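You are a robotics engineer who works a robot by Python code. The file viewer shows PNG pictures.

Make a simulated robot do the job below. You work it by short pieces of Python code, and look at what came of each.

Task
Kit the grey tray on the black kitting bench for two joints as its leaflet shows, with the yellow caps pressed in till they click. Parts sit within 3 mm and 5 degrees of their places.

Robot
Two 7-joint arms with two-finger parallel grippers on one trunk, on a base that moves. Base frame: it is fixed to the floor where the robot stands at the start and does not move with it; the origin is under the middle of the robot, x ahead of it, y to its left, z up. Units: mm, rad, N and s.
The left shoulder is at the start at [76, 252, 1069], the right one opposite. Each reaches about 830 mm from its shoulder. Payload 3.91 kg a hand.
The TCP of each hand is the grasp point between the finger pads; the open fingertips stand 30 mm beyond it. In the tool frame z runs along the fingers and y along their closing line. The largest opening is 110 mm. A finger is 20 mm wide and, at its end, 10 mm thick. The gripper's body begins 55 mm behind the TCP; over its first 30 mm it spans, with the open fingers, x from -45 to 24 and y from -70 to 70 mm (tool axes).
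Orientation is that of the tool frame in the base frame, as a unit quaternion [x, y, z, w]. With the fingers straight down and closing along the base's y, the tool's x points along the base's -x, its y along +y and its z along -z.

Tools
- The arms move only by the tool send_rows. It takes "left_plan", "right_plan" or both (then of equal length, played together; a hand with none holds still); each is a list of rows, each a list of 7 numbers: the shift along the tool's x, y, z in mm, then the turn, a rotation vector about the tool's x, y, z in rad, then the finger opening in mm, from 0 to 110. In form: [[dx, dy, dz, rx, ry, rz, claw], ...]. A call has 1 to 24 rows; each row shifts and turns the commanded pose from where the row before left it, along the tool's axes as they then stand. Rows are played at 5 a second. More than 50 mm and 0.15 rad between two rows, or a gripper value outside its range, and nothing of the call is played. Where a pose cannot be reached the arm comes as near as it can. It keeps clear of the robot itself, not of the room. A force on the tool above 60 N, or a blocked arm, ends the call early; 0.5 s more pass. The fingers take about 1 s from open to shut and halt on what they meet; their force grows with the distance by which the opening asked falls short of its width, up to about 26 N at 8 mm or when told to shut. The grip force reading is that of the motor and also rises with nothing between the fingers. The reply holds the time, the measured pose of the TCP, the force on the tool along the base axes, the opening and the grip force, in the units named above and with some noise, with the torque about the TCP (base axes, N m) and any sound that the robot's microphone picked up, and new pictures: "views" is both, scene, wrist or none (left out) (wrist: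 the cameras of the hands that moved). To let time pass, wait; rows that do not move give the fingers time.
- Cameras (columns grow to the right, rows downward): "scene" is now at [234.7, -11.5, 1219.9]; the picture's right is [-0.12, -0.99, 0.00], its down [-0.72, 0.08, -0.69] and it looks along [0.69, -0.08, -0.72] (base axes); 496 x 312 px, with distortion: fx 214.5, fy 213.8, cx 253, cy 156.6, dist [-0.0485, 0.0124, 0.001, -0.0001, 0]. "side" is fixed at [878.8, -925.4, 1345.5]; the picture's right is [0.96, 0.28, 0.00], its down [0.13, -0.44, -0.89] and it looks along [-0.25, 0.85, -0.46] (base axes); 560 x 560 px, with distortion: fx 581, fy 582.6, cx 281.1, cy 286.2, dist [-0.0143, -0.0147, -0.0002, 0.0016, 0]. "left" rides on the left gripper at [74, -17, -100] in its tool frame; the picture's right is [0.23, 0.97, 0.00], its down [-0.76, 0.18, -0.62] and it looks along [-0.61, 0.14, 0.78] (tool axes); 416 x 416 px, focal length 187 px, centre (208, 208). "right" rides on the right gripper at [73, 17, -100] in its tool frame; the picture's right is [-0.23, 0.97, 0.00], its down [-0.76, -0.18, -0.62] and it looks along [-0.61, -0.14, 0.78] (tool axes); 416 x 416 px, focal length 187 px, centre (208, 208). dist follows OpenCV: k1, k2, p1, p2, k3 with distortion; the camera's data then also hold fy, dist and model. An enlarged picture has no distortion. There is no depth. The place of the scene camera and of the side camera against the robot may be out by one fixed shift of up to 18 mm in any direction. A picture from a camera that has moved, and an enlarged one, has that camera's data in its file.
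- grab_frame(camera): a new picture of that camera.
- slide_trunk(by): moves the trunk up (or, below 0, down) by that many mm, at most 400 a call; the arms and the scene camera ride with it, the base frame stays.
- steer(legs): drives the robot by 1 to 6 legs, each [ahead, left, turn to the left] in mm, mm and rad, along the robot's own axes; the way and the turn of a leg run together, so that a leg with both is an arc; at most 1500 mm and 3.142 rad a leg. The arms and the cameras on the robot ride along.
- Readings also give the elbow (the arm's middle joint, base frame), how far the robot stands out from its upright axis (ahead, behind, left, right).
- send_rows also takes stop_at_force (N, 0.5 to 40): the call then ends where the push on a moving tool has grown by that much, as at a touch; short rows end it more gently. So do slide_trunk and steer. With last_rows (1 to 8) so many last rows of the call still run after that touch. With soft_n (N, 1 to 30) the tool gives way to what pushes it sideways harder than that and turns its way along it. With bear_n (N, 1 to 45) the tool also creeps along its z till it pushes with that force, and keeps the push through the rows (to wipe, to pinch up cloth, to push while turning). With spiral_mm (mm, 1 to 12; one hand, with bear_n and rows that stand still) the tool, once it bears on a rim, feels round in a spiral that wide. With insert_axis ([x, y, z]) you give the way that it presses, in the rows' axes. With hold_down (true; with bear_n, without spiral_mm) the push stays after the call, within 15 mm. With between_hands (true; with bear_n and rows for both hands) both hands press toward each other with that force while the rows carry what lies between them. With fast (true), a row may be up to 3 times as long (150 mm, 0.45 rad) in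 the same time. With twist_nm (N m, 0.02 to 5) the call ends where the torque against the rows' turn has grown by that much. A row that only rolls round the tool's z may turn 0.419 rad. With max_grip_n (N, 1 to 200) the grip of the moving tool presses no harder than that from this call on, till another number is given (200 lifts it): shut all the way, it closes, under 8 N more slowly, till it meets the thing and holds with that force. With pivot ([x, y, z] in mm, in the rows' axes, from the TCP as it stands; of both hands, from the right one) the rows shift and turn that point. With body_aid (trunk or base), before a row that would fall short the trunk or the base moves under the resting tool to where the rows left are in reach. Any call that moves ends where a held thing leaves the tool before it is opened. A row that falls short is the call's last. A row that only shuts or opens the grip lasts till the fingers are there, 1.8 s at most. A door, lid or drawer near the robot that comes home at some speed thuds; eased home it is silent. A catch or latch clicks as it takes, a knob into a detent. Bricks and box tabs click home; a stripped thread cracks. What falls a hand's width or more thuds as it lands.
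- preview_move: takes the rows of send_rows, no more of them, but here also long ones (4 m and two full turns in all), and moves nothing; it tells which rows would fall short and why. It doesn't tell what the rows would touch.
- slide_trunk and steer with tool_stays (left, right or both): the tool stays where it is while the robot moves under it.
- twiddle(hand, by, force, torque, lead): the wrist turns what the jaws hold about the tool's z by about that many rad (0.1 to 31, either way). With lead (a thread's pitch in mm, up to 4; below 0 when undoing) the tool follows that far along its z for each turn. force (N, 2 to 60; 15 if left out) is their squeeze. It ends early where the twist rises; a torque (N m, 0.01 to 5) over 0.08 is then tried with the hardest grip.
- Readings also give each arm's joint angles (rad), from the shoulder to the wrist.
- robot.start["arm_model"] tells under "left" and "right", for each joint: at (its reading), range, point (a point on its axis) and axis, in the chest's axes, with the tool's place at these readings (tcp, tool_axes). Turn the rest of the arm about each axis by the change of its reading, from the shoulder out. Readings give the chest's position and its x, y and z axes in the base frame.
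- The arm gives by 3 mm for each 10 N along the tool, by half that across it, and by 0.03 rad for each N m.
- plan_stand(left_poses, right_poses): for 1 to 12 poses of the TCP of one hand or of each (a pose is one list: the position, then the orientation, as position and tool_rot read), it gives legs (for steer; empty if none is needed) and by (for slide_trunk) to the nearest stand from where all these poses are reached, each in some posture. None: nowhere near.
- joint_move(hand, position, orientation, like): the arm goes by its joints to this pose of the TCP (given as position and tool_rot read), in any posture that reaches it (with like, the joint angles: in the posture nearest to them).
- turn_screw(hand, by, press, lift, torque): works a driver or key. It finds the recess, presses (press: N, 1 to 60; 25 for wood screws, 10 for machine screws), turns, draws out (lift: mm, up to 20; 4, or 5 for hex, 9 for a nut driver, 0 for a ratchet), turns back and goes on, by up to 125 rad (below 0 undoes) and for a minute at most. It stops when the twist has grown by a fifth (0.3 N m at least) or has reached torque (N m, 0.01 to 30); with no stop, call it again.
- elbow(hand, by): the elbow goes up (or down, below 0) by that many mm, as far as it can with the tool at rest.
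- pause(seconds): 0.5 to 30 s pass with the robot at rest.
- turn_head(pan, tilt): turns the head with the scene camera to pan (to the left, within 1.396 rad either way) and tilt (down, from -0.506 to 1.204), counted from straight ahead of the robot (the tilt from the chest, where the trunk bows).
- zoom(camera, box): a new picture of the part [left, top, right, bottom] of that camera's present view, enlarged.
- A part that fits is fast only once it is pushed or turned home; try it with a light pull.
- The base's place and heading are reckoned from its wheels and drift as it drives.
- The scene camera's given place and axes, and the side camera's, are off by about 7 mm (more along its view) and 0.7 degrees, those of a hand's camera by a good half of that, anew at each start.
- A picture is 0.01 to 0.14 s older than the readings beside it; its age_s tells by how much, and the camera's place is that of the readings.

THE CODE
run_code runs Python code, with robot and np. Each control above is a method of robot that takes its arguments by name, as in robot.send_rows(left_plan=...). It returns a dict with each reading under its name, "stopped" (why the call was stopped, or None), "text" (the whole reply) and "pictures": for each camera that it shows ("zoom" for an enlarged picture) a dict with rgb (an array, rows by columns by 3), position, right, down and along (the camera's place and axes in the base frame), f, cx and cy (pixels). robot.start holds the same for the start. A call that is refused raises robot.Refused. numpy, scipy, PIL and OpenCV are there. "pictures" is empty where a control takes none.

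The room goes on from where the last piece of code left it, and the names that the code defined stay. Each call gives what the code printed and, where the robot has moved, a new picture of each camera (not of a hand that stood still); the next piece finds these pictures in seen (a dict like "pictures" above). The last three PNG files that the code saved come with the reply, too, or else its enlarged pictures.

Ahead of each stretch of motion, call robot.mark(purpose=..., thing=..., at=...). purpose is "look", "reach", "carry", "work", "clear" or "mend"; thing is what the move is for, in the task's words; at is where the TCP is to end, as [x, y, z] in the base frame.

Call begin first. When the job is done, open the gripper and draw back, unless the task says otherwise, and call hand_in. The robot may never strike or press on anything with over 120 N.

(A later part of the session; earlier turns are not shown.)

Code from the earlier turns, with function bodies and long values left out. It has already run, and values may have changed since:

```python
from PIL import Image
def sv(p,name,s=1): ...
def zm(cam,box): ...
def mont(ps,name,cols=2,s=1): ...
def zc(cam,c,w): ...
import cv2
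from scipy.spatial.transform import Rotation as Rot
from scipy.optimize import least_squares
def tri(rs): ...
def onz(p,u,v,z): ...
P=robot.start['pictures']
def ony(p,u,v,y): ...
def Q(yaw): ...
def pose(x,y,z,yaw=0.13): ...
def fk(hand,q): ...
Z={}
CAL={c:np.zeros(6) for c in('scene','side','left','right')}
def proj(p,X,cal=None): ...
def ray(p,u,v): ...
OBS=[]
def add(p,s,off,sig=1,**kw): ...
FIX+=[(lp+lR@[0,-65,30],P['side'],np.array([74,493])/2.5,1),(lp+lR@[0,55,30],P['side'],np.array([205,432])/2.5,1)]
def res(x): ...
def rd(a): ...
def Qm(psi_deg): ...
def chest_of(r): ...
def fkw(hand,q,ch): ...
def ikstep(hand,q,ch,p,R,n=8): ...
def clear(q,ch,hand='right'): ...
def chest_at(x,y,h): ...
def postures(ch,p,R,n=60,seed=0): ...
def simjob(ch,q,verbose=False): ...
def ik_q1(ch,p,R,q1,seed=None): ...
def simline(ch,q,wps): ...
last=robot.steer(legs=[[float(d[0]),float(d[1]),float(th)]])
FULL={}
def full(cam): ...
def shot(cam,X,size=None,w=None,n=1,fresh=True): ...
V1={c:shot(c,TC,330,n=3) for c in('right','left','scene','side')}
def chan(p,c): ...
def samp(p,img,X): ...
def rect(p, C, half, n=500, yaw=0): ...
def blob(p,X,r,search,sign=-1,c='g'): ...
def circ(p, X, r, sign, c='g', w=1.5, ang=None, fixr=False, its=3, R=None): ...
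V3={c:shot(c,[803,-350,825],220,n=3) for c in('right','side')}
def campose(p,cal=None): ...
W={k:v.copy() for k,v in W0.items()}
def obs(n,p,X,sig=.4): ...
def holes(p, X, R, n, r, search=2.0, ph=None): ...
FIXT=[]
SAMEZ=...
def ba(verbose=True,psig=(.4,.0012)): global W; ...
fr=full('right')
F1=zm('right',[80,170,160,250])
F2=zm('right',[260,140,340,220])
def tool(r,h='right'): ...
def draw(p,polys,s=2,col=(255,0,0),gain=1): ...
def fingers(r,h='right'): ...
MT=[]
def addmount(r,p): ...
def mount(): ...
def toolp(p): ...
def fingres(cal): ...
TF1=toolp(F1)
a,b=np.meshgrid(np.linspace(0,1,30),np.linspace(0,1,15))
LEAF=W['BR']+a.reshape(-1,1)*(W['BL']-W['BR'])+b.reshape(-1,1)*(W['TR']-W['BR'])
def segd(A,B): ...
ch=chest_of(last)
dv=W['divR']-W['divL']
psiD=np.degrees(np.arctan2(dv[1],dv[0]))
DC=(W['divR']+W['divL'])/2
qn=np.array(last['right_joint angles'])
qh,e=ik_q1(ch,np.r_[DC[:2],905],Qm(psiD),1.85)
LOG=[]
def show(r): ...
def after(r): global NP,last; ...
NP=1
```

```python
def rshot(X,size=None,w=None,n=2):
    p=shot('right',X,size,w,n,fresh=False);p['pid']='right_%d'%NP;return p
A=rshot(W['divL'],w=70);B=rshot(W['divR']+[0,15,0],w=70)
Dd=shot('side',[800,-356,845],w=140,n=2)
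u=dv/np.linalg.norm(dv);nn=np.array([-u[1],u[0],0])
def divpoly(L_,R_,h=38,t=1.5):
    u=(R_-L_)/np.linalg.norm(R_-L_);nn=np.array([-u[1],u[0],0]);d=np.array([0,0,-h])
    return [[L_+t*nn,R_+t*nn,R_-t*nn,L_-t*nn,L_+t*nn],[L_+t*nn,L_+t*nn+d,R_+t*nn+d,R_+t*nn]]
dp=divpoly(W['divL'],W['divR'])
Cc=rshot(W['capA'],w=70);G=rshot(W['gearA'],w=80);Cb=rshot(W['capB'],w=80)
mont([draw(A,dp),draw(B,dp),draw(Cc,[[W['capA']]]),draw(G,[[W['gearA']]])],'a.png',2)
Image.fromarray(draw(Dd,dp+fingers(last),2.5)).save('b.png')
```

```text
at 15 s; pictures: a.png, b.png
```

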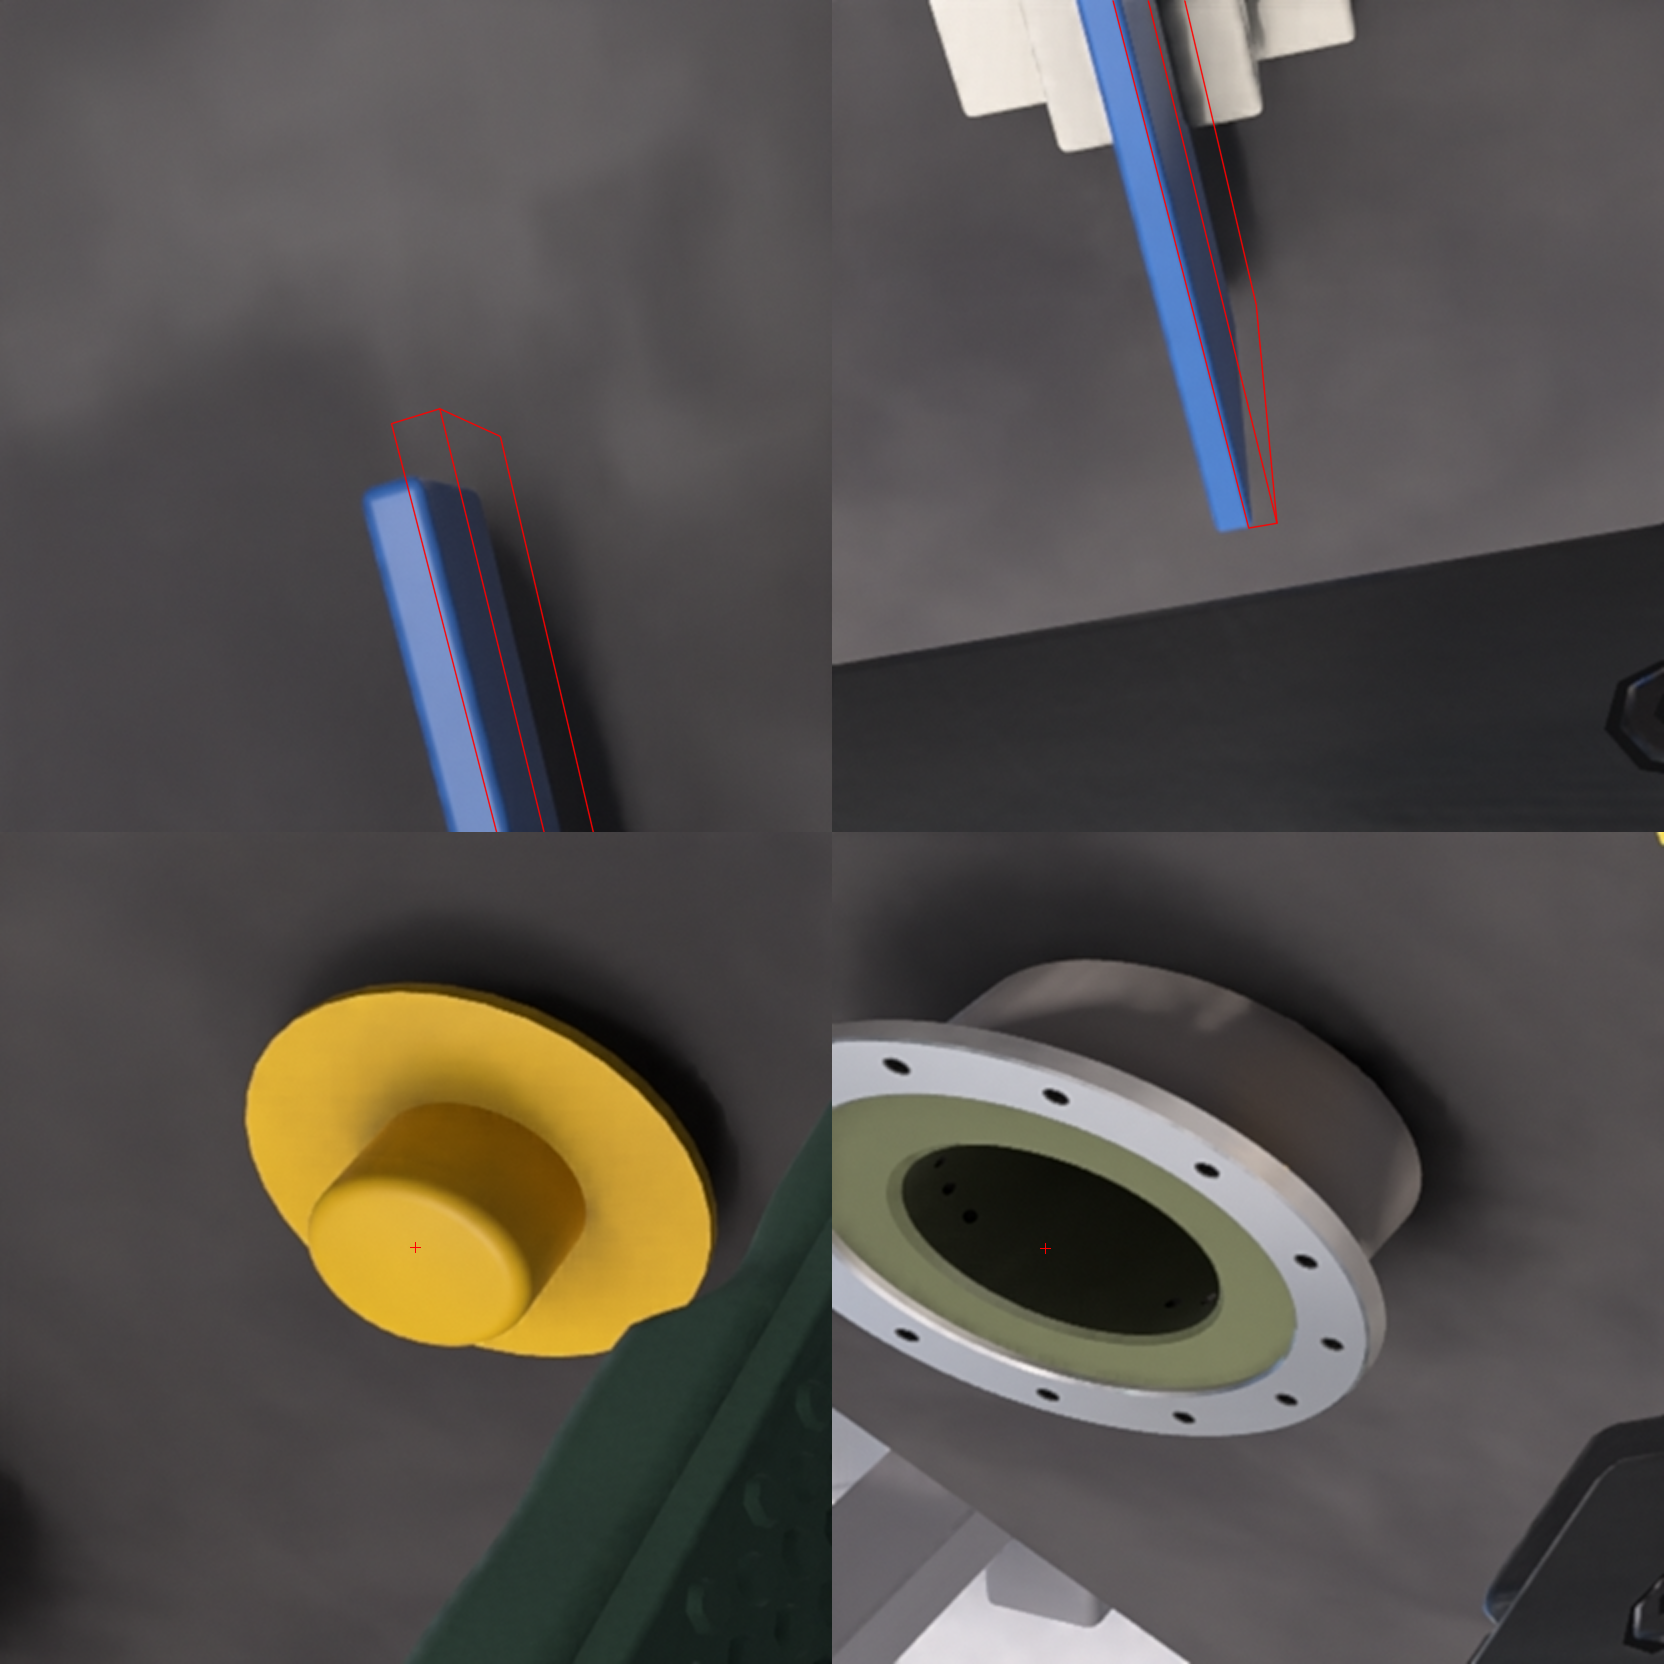

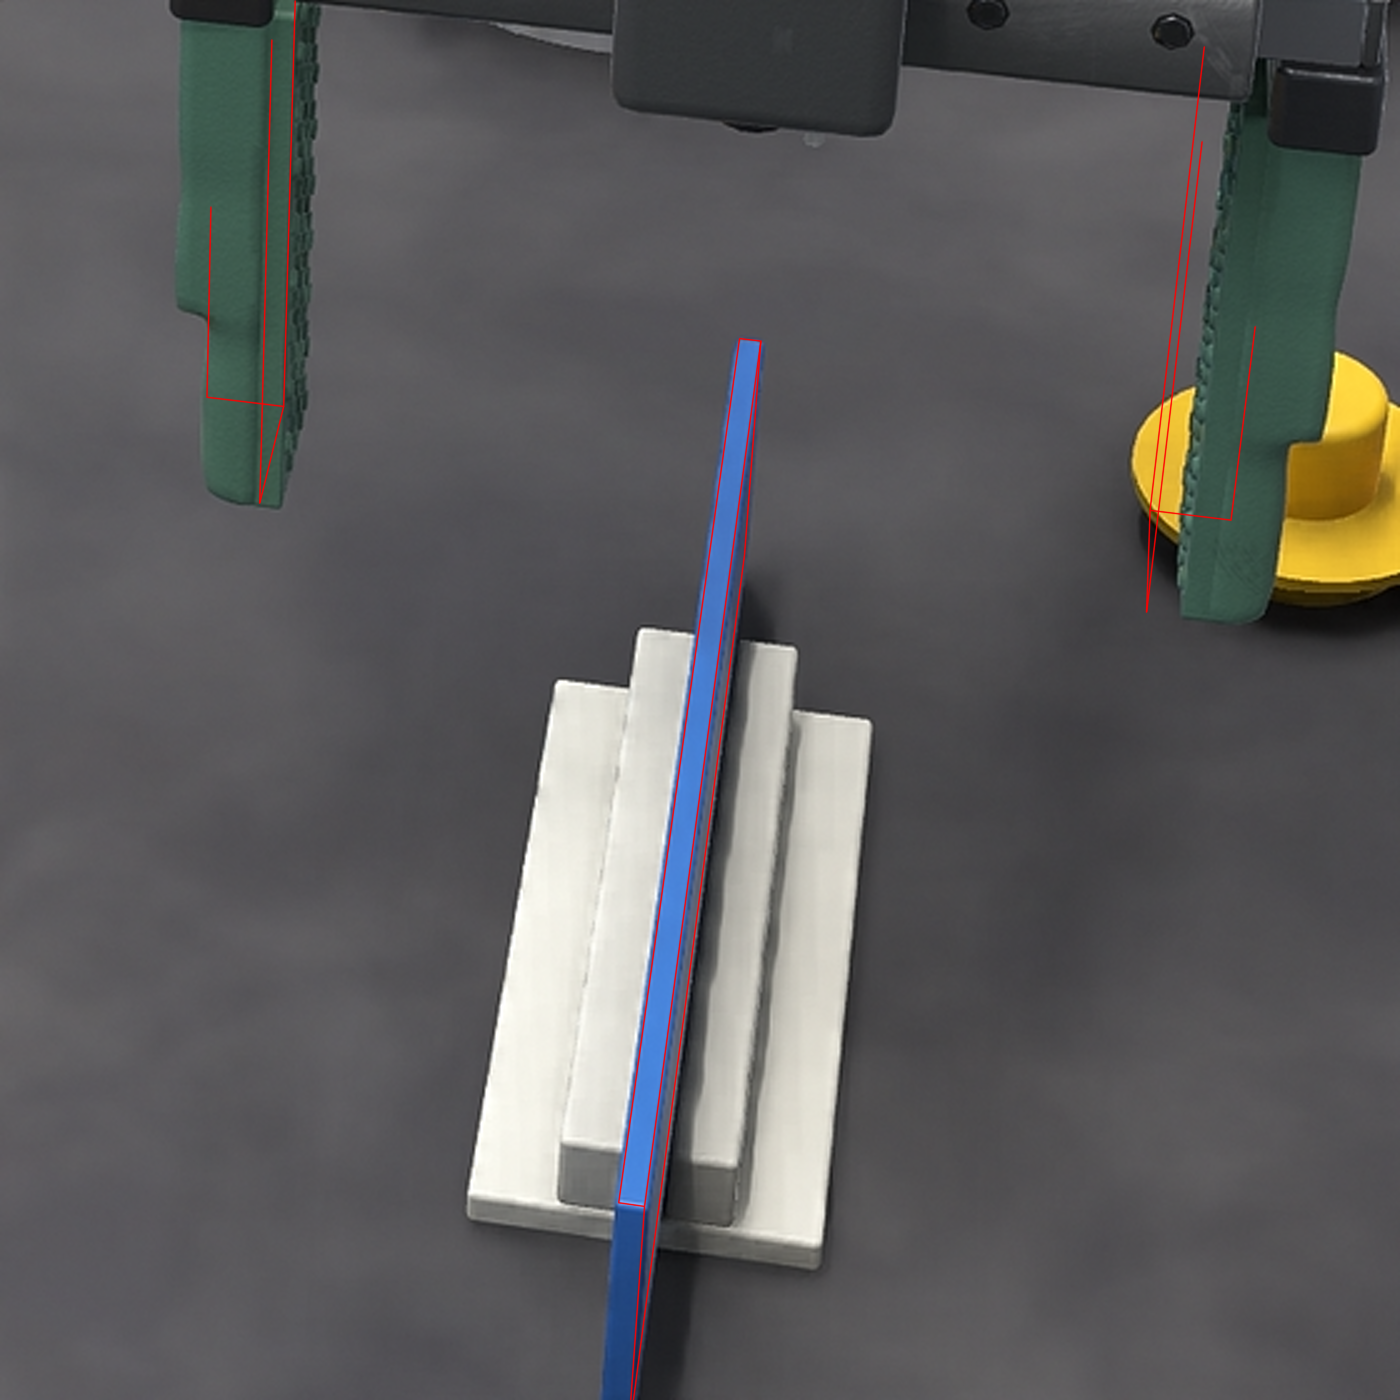

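```python
_al=np.array([-0.605,-0.1417,0.7835]);_al/=np.linalg.norm(_al);_ri=np.array([-0.1417,0.605,0]);_ri/=np.linalg.norm(_ri)
MOUNT=(np.array([73.2,17.15,-100.]),np.array([_ri,np.cross(_al,_ri),_al]).T)
def mount(): return MOUNT
TF1=toolp(F1)
def toolc(p,cal=None):
    cal=dict(cal or CAL);cal['right']=np.zeros(6);o,R=campose(p,cal);R=R@MOUNT[1].T;return o-R@MOUNT[0],R
def fixtool(pr,p,Xt,uv,sig):
    def f(cal):
        t,R=toolc(pr,cal);return (proj(p,t+R@np.array(Xt,float),cal)[0]-np.array(uv))/sig
    FIXT.append(f)
add(A,2,(0,0),1.5,divL=(392,485));add(B,2,(832,0),1,divR=(1235,530))
add(Dd,2.5,(0,0),.5,divL=(751,339),divR=(631,1206))
add(Cc,2,(0,832),4,capA=(415,1263))
add(V3['right'],800/416,(800,800),1,divL=(1337,1302))
o=holes(G,W['gearA'],33.5,12,1.3,3);print(o);obs('gearA',G,o[0],.7)
p=shot('side',W['gearA'],100,n=2);o=holes(p,W['gearA'],33.5,12,1.3,3);print(o);obs('gearA',p,o[0],.5)
p=shot('side',(W['eA1']+W['eA2'])/2,130,n=2)
for n in('eA1','eA2'):
    o=blob(p,W[n],1.7,3);print(o);obs(n,p,o[0],.5)
HA_side=p
fixtool(A,Dd,[-10,-55,30],np.array([281,508])/2.5,1.2)
fixtool(A,Dd,[-10,55,30],np.array([1179,615])/2.5,1.2)
sol=ba(psig=(.8,.002))
print(toolc(A))
```

```text
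code19:24: RuntimeWarning: All-NaN slice encountered
  I=np.nanmin(samp(p,chan(p,'g'),X+np.c_[np.cos(a),np.sin(a),0*a][:,None]*rr[None,:,None]),1)
(array([ 528.59, -431.82,  827.96]), np.float64(33.35), np.float64(-10.25), 0.05, 9)
(array([ 528.4 , -430.6 ,  827.96]), np.float64(33.69), np.float64(-10.22), 0.04, 12)
(array([ 500.01, -162.51,  829.4 ]), np.float32(0.9041075))
(array([ 561.63, -248.68,  829.49]), np.float32(0.889066))
rms 0.53 max 2.5
scene [ 3.91 -4.38  4.49] [-0.04 -0.69  0.58] +- [1.6  2.21 1.46]
scene0 [ 2.46 -6.4   4.08] [-0.02 -0.74  0.67] +- [2.06 1.78 1.26]
side [-1.42 12.91  0.49] [-0.33  0.21 -0.14] +- [2.56 1.35 1.85]
left [ 1.66 -0.35 -1.22] [0.11 0.3  0.02] +- [1.68 1.22 1.01]
right [ 1.56  3.25 -7.58] [0.32 0.18 0.17] +- [0.35 0.45 0.37]
T [ 1.69  2.07 -0.1 ] [-0.    0.   -0.73] +- [0.98 2.29 0.29]
left_0 [-0.36 -0.35 -0.12] [ 0.1  -0.05  0.01] +- [0.71 0.68 0.65]
left_1 [-0.31 -0.26  0.01] [ 0.05 -0.04 -0.02] +- [0.76 0.76 0.74]
right_0 [ 0.11 -0.51 -0.01] [ 0.11  0.03 -0.01] +- [0.73 0.79 0.75]
right_1 [-0.05 -0.2  -0.35] [0.05 0.05 0.11] +- [0.72 0.71 0.68]
right_2 [ 0.19  0.04 -1.09] [-0.   -0.    0.01] +- [0.74 0.66 0.85]
{'BL': [371.1, 307.9, 806.8], 'BR': [427.1, -108.2, 805.5], 'TL': [520.4, 327.5, 1064.6], 'TR': [575.7, -87.8, 1064.7], 'bear1': [948.6, -205.7, 811.8], 'bear2': [720.0, 410.9, 811.7], 'capA': [651.3, -394.3, 824.8], 'capB': [867.4, -241.9, 824.9], 'divL': [790.4, -273.6, 840.8], 'divR': [803.9, -441.1, 840.2], 'eA1': [498.5, -163.0, 829.9], 'eA2': [559.7, -249.3, 830.0], 'eB1': [693.3, -109.0, 829.8], 'eB2': [798.0, -97.2, 829.7], 'gearA': [526.3, -431.1, 828.7], 'gearB': [879.1, -69.2, 828.8], 'hBL': [905.4, 272.0, 857.9], 'hBR': [882.4, 93.1, 857.8], 'hFL': [717.9, 296.3, 858.0], 'hFR': [694.8, 117.5, 858.0], 'pegL':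 [748.1, 270.6, 852.9], 'pegR': [730.9, 133.7, 852.8], 'tabFL': [340.6, 465.0, 799.3]}
(array([ 799.55, -356.45,  905.74]), array([[-0.09,  1.  , -0.  ],
       [ 1.  ,  0.09,  0.  ],
       [ 0.  , -0.  , -1.  ]]))
at 15 s; pictures: 143_zoom.png, 145_zoom.png, 146_zoom.png
```

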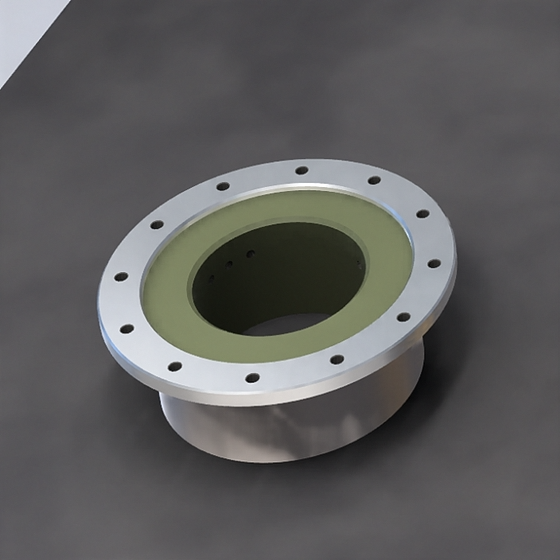

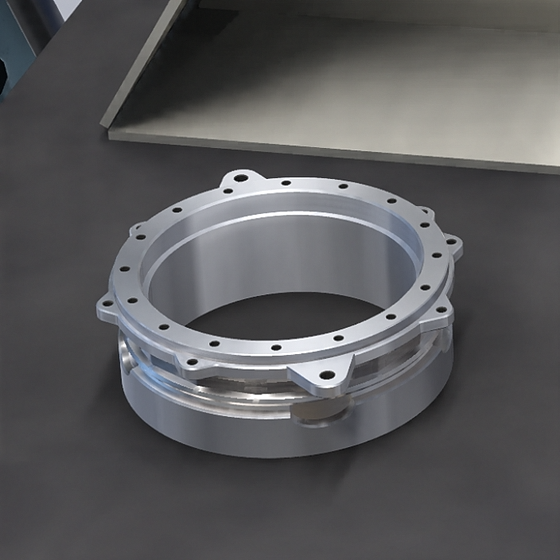

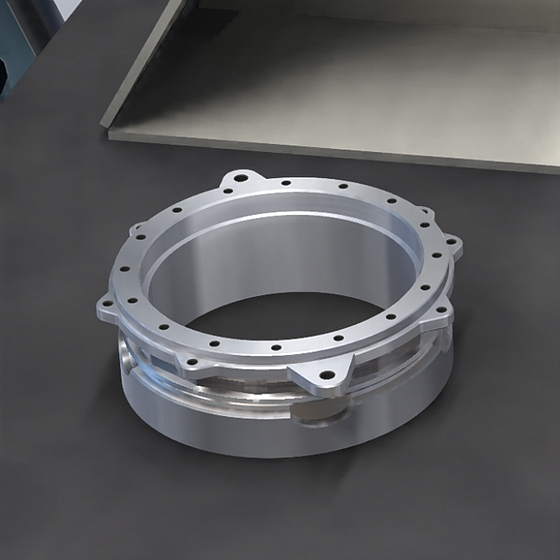

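```python
import warnings;warnings.filterwarnings('ignore')
CMD=[np.array([800.1,-356.1,905.]),Qm(psiD),110.]
def rows_of(poses):
    p,R,_=CMD;rows=[]
    for p2,R2,g in poses:
        rows.append([float(a) for a in np.r_[R.T@(p2-p),Rot.from_matrix(R.T@R2).as_rotvec(),g]]);p,R=p2,R2
    return rows
def plan(to,R=None,g=None,via=(),n=None,blend=40,rot=(0,1),grip=(0,.7),vmax=42):
    p0,R0,g0=CMD;R=R0 if R is None else (Qm(R) if np.isscalar(R) else R);g=g0 if g is None else g
    w=[p0]+[np.array(v,float) for v in via]+[np.array(to,float)];pts=[w[0]]
    bl=np.broadcast_to(blend,len(via))
    for i in range(1,len(w)-1):
        a,b=w[i-1]-w[i],w[i+1]-w[i];la,lb=np.linalg.norm(a),np.linalg.norm(b)
        A_=w[i]+a/la*min(bl[i-1],la*(.95 if i==1 else .5));B_=w[i]+b/lb*min(bl[i-1],lb*(.95 if i==len(w)-2 else .5))
        pts+=[(1-s)**2*A_+2*s*(1-s)*w[i]+s*s*B_ for s in np.linspace(0,1,12)]
    pts=np.array(pts+[w[-1]]);Ls=np.r_[0,np.cumsum(np.linalg.norm(np.diff(pts,axis=0),axis=1)+1e-9)]
    rv=Rot.from_matrix(R0.T@R).as_rotvec()
    for m in ([n] if n else range(2,25)):
        v=np.minimum(np.minimum(np.arange(m)+.7,np.arange(m)[::-1]+.5),2.6);S_=np.cumsum(v)/v.sum()
        fr=np.clip((S_-rot[0])/(rot[1]-rot[0]),0,1)
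        if n or (np.diff(np.r_[0,S_]).max()*Ls[-1]<=vmax and np.diff(np.r_[0,fr]).max()*np.linalg.norm(rv)<=.145 and (m>=5 or Ls[-1]<=6*m*m/2)): break
    fg=np.clip((S_-grip[0])/(grip[1]-grip[0]),0,1)
    return [(np.array([np.interp(s*Ls[-1],Ls,pts[:,k]) for k in range(3)]),R0@Rot.from_rotvec(rv*f).as_matrix(),g0+(g-g0)*h) for s,f,h in zip(S_,fr,fg)]
def check(poses):
    q=np.array(last['right_joint angles']);c=chest_of(last);mc=mh=1e9;me=0
    for p,R,g in poses:
        q,e=ikstep('right',q,c,p,R,12);me=max(me,e);mc=min(mc,clear(q,c))
        pts,_,t,Rt=fkw('right',q,c);mh=min(mh,segd(pts[5],t+30*Rt[:,2]))
    txt=robot.preview_move(right_plan=rows_of(poses))['text']
    print(len(poses),'rows; arm clr %.0f hand clr %.0f err %.1f'%(mc,mh,me),q,txt);return txt
def go(poses,**kw):
    r=robot.send_rows(right_plan=rows_of(poses),**kw)
    after(r)
    CMD[:]=[poses[-1][0].copy(),poses[-1][1].copy(),poses[-1][2]]
    if r['stopped'] or 'bear_n' in kw or 'soft_n' in kw:
        CMD[0],CMD[1]=est(); print('  CMD reset',CMD[0])
    return r
def est():
    t,R=tool(last);t2,R2=toolp(FULL['right']);_,_,t3,R3=fkw('right',np.array(last['right_joint angles']),chest_of(last))
    U,_,Vt=np.linalg.svd(R+R2+R3);return (t+t2+t3)/3,U@Vt
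def hold(g,n=1): return [(CMD[0].copy(),CMD[1].copy(),g)]*n
dv=W['divR']-W['divL'];psiD=np.degrees(np.arctan2(dv[1],dv[0]));DC=(W['divR']+W['divL'])/2
print('rail top',tri([ray(B,(1062-832)/2,152/2),ray(Dd,559/2.5,1143/2.5)]),'bottom',tri([ray(A,478/2,492/2),ray(V3['right'],(1402-800)/800*416,(1272-800)/800*416)]))
pl=plan([DC[0]+.3,DC[1],851.5],psiD,22,grip=(0,.6));check(pl)
go(pl)
A=rshot(W['divL']+[0,-10,0],w=90);B=rshot(DC+[0,5,-10],w=110);Dd=shot('side',DC,w=94,n=2)
dp=divpoly(W['divL'],W['divR'],36)
mont([draw(A,dp),draw(B,dp+fingers(last)),draw(Dd,dp+fingers(last),1.5)],'a.png',2)
```

```text
rail top (array([ 790.13, -407.55,  814.91]), [0.1, 0.1]) bottom (array([ 790.71, -274.28,  803.04]), [1.3, 1.3])
5 rows; arm clr 236 hand clr 349 err 0.1 [ 1.63  1.55 -2.11  1.25  1.82 -0.92  1.57] every row is in reach
t 16.2 tcp [ 798.2 -357.4  852.2] psi -85.54 zaxis [0.001, -0.001, -1.0] F [0.4, -0.1, 0.1] T [0.03, 0.0, 0.0] grip 21.4 0.0
  q [ 1.61  1.56 -2.08  1.26  1.81 -0.92  1.58] elbow [545.1, -349.7, 1223.0] chest [239.7, 151.1, 1246.2] fk [ 797.38 -356.5   852.71] clr 236 stopped None
  >> right joints allow a turn about the tool's z of: [1.396, -4.538]
  from cam [ 795.75 -358.36  851.11]
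at 16 s; pictures: scene, right, side, a.png
```

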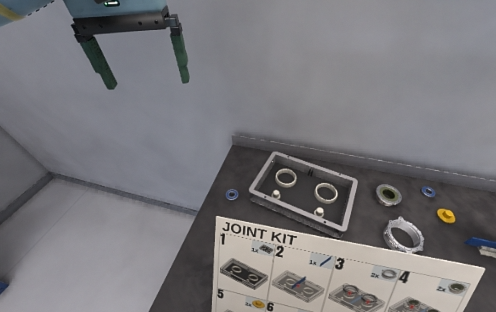

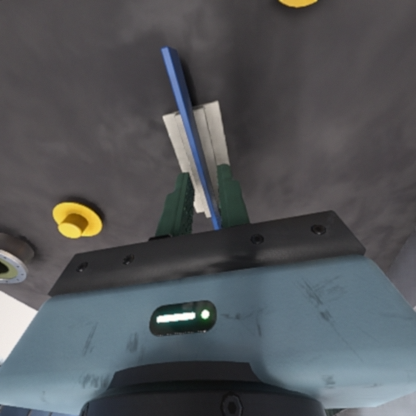

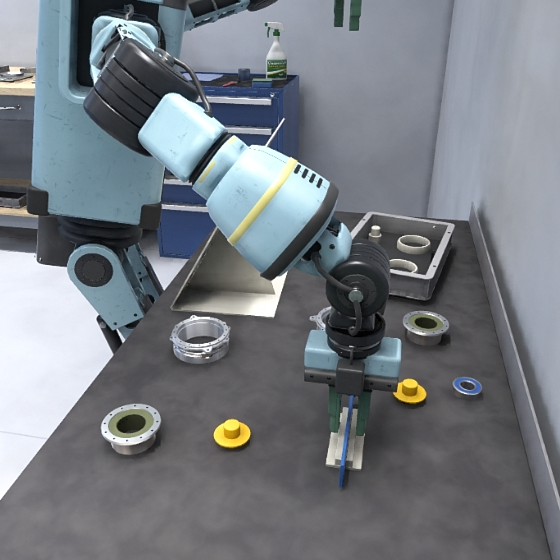

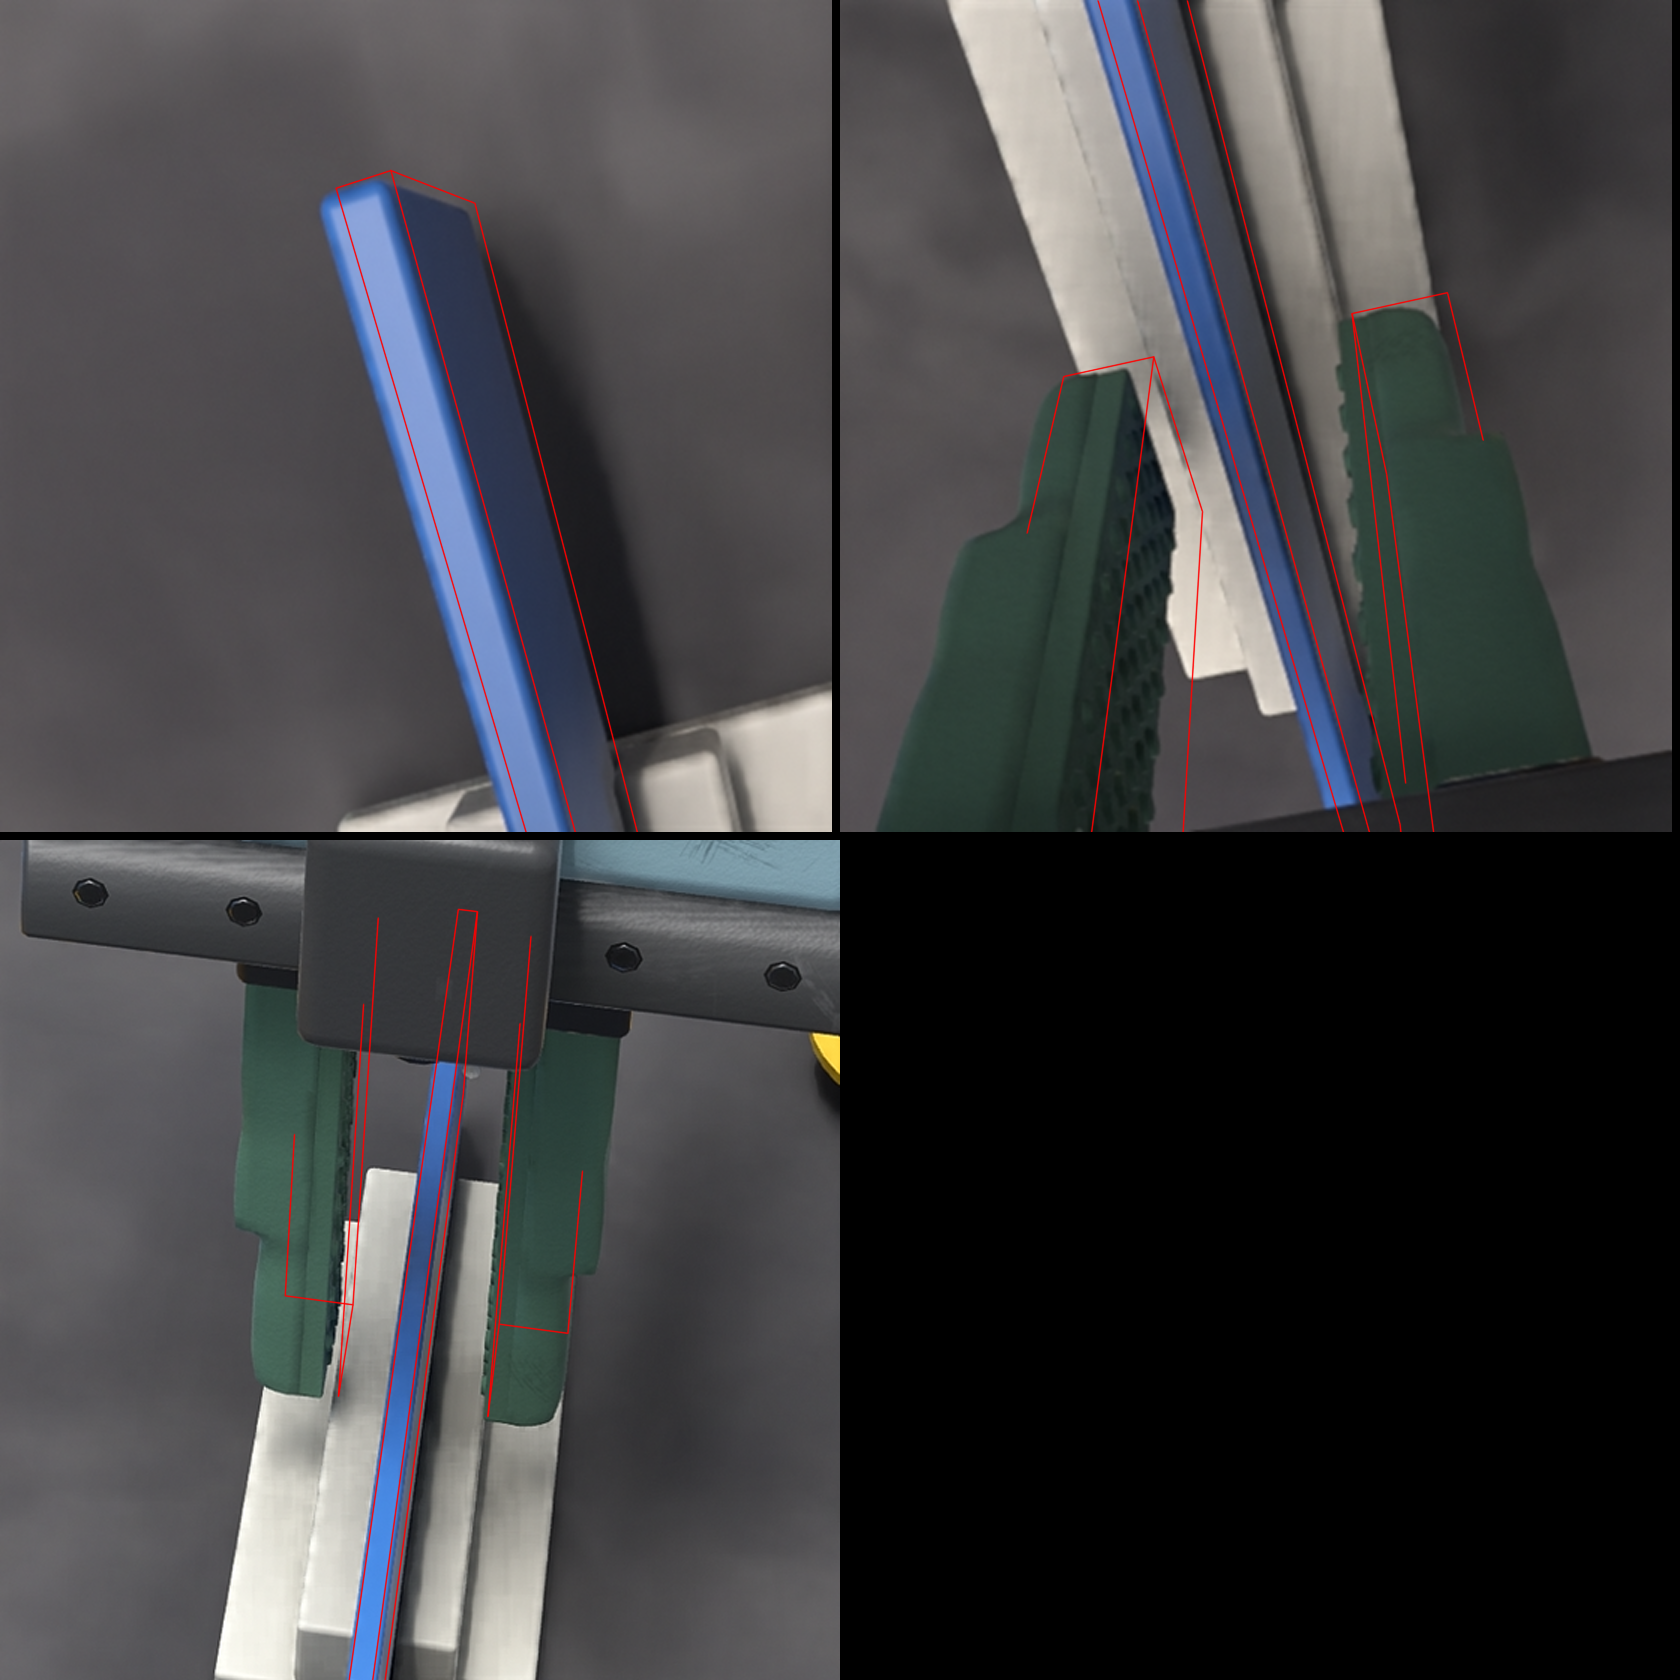

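```python
def setpose(p,t,R):
    Rc=R@MOUNT[1];p['position']=t+R@MOUNT[0];p['right'],p['down'],p['along']=Rc.T;p.pop('_R',None);return p
def rshot(X,size=None,w=None,n=2):
    p=shot('right',X,size,w,n,fresh=False);p['pid']='right_%d'%NP;return setpose(p,CMD[0],CMD[1])
for p in(A,B): setpose(p,CMD[0],CMD[1])
add(A,2,(0,0),1.5,divL=(352,187))
fixtool(A,Dd,[-10,0,30],np.array([403,1408-840])/1.5,1.2)
DIVT=[(W[k]-CMD[0])@CMD[1] for k in('divL','divR')];print(DIVT)
def trayframe():
    H=np.array([W[k] for k in('hFR','hFL','hBR','hBL')]);c=H.mean(0)
    a=H[2]+H[3]-H[0]-H[1];b=H[1]+H[3]-H[0]-H[2]
    return c,np.degrees(np.arctan2(a[1],a[0])+np.arctan2(-b[0],b[1]))/2
def tw(a,b,z):
    c,y=trayframe();y=rd(y);return np.array([c[0]+a*np.cos(y)-b*np.sin(y),c[1]+a*np.sin(y)+b*np.cos(y),z])
TC,TY=trayframe();print(TC,TY)
r=go(hold(0))
if 0.3<r['right_grip_width']<5 or r['right_grasp_force']>10:
    pl=plan([TC[0],TC[1],912],TY,via=[CMD[0]+[0,0,80],[TC[0],TC[1]-20,935]],blend=[55,40],rot=(.1,.92))
    txt=check(pl)
```

```text
[array([84.  , -0.3 , 10.65]), array([-83.95,  -0.3 ,  11.25])]
[800.13 194.74 857.92] -7.376464887644497
t 16.7 tcp [ 798.3 -357.4  852.2] psi -85.54 zaxis [0.001, -0.001, -1.0] F [0.5, 0.5, -0.2] T [0.0, 0.0, -0.02] grip 3.0 25.7
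  q [ 1.61  1.56 -2.08  1.26  1.81 -0.92  1.58] elbow [545.1, -349.7, 1223.0] chest [239.7, 151.1, 1246.2] fk [ 797.38 -356.5   852.71] clr 236 stopped None
  >> right_mean force: [-0.14, -0.15, 0.0]
  >> right joints allow a turn about the tool's z of: [1.396, -4.538]
  from cam [ 795.8  -358.36  851.  ]
18 rows; arm clr 153 hand clr 222 err 0.1 [ 1.68  0.6  -1.84  1.44  1.53 -1.24  1.46] every row is in reach
at 17 s; pictures: scene, right, side
```

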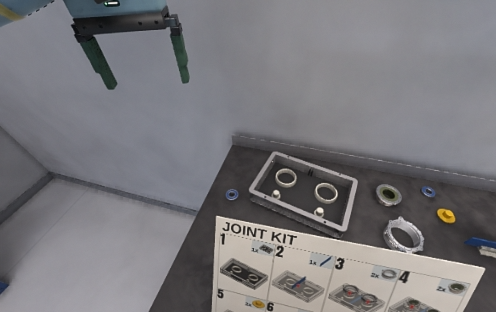

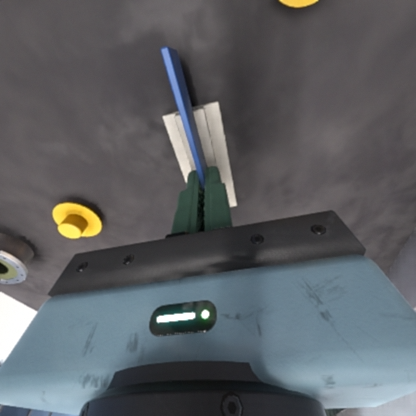

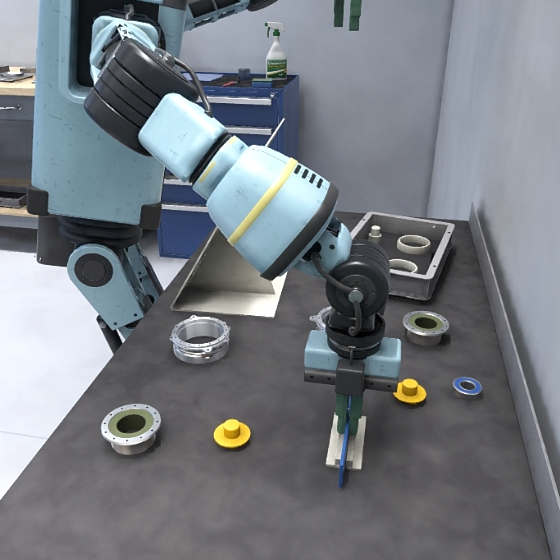

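```python
robot.mark(purpose='carry',thing='blue divider',at=[800,195,863])
go(pl)
def tray_obs(search=4,use=True):
    out={}
    for n in('hFR','hFL','hBR','hBL'):
        uv=proj(FULL['right'],W[n])[0]
        if not(5<uv[0]<411 and 5<uv[1]<300): continue
        p=rshot(W[n],w=70);o=blob(p,W[n],3,search)
        if o and o[1]>.85:
            print(n,o[0]-W[n],round(float(o[1]),2));out[n]=(p,o[0])
            if use: obs(n,p,o[0],.6)
    return out
TO=tray_obs()
t,R=CMD[0],CMD[1]
dl,dr=t+R@DIVT[0],t+R@DIVT[1]
A=rshot(dl+[0,0,-30],w=70)
Sc=shot('scene',TC,230,n=3);Lf=shot('left',tw(70,0,855),w=70,n=3);Dd=shot('side',TC+[0,0,10],w=110,n=2)
dp=divpoly(dl,dr,36)
mont([draw(A,[],gain=1.5),draw(Lf,[],gain=1.5),draw(Sc,[],1.68,gain=1.5),draw(Dd,dp,1.5)],'a.png',2)
```

```text
t 20.7 tcp [799.8 193.9 912. ] psi -7.57 zaxis [0.0, 0.0, -1.0] F [-0.1, 0.5, -0.1] T [-0.03, 0.03, 0.01] grip 2.7 25.5
  q [ 1.7   0.59 -1.87  1.44  1.54 -1.22  1.47] elbow [703.2, -78.5, 1208.8] chest [239.6, 151.0, 1246.4] fk [799.49 195.85 913.65] clr 157 stopped None
  >> right joints allow a turn about the tool's z of: [1.396, -4.363]
  from cam [798.96 193.55 913.06]
at 21 s; pictures: scene, right, side, a.png
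```

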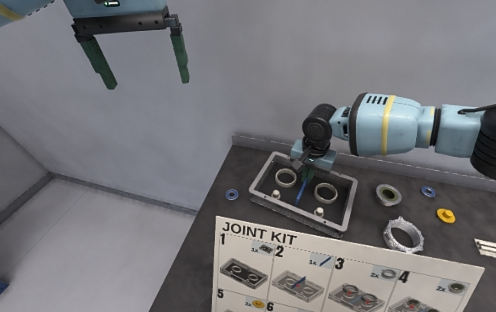

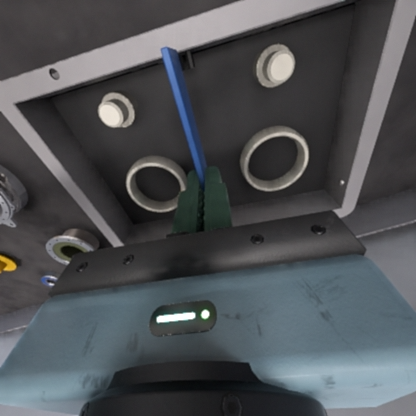

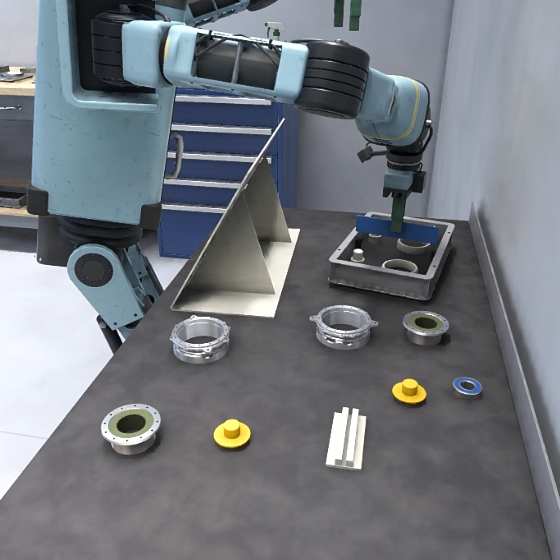

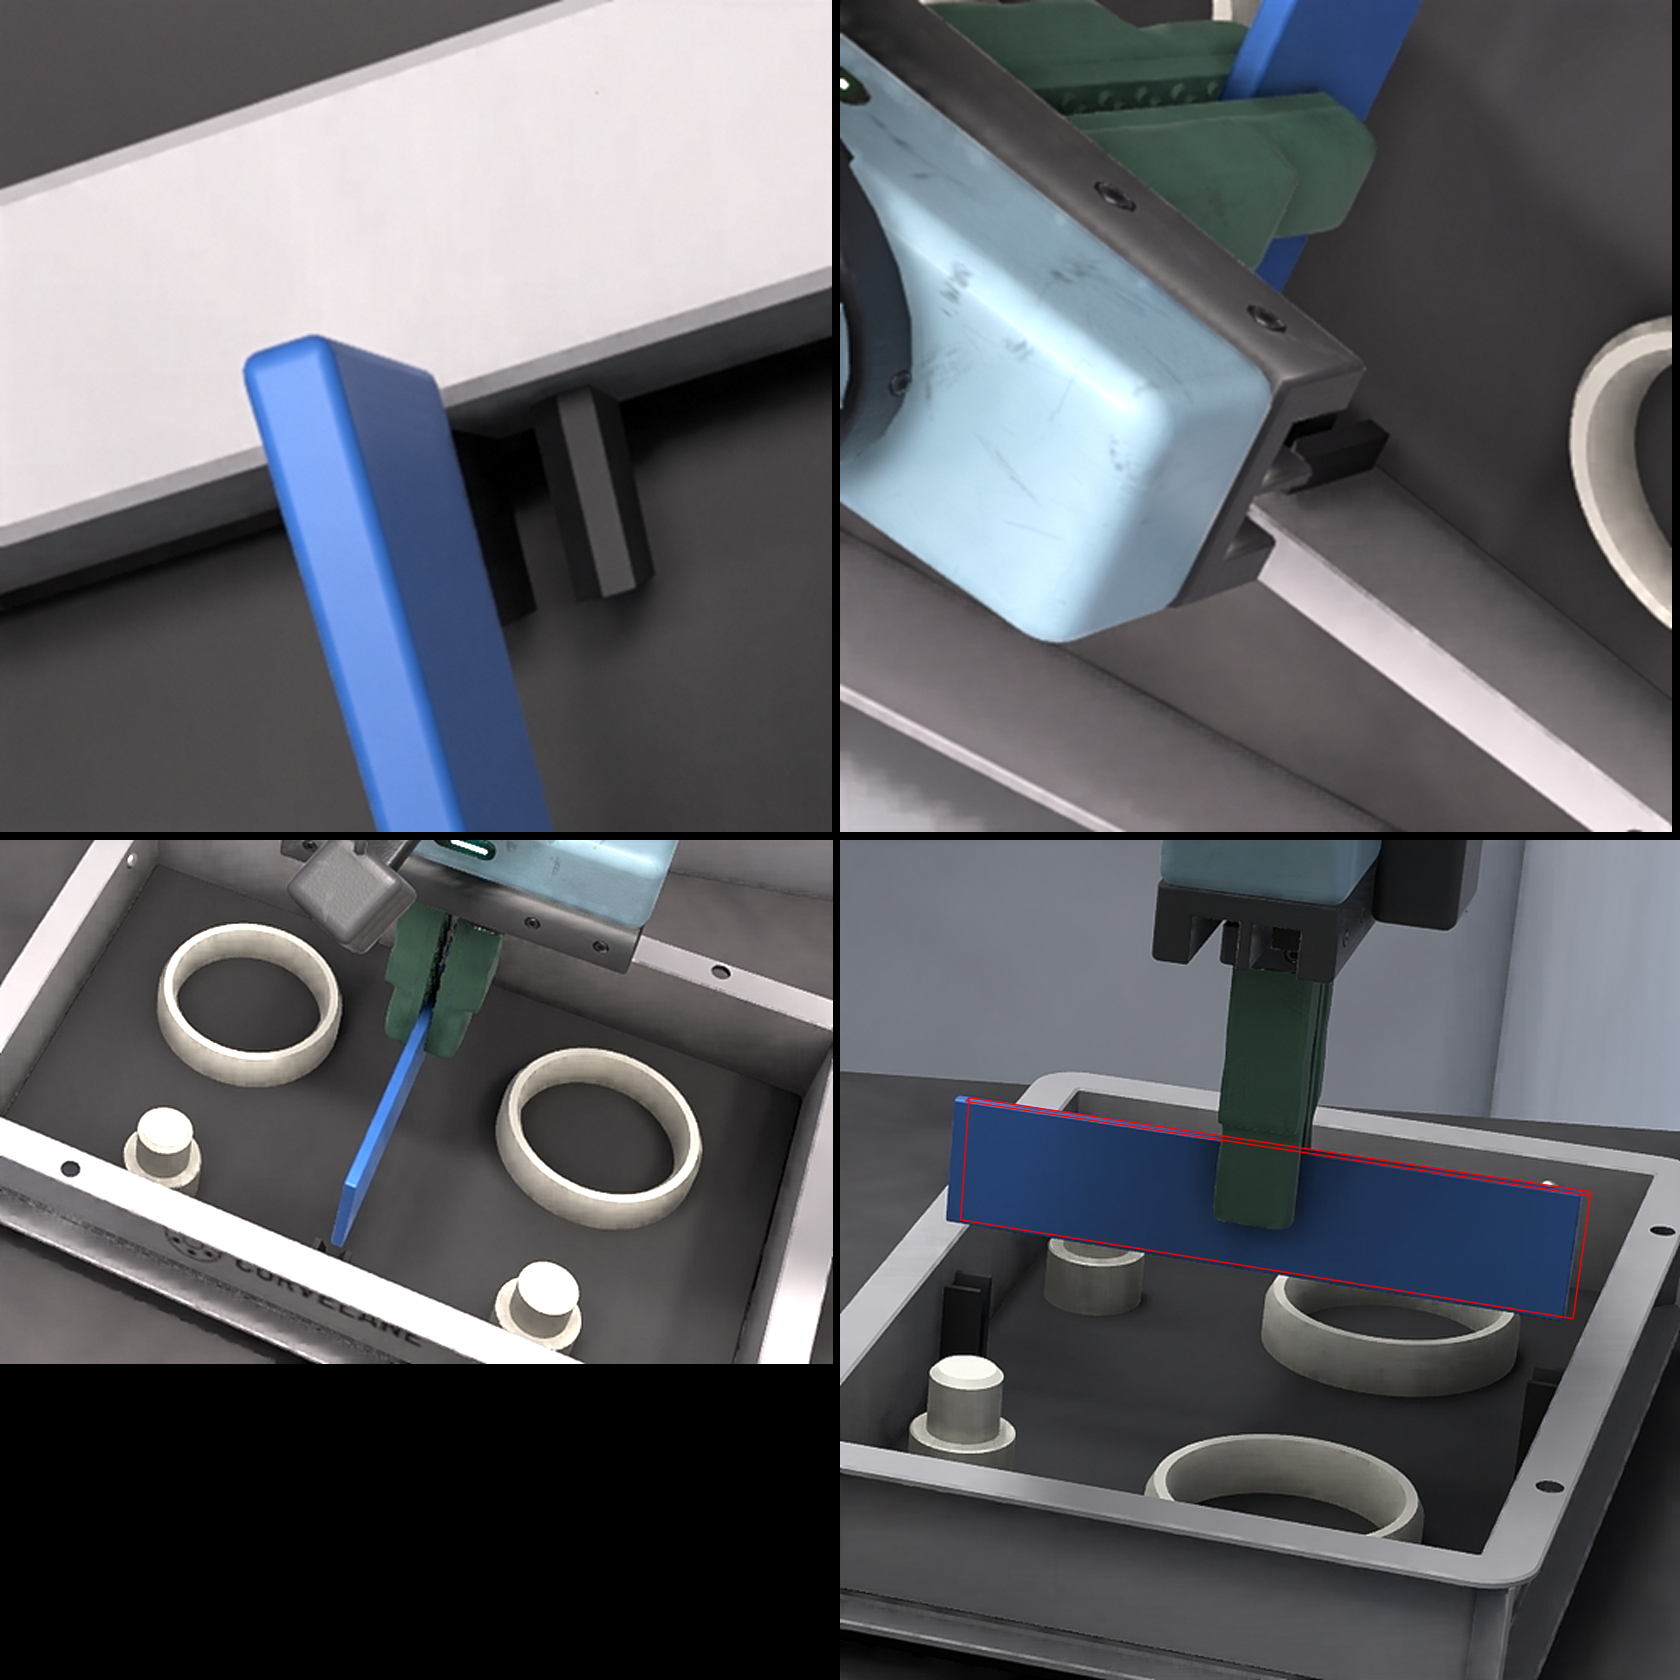

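```python
TO=tray_obs(8)
W['ringL']=tw(26,69,830);W['ringR']=tw(26,-69,830)
K={n:rshot(W[n],s) for n,s in(('pegL',45),('pegR',45),('ringL',85),('ringR',85))}
K['cFR']=rshot(tw(-87,-137,858),w=70);K['cBL']=rshot(tw(87,137,858),w=70)
mont([rect(K[n],W[n],h,520,TY) for n,h in(('pegL',20),('pegR',20),('ringL',40),('ringR',40))]+[rect(K['cFR'],tw(-87,-137,858),20,520,TY),rect(K['cBL'],tw(87,137,858),20,520,TY)],'a.png',3)
mont([rect(V1[c],tw(0,0,858),160,800,TY) for c in V1],'b.png',2)
```

```text
at 21 s; pictures: a.png, b.png
```

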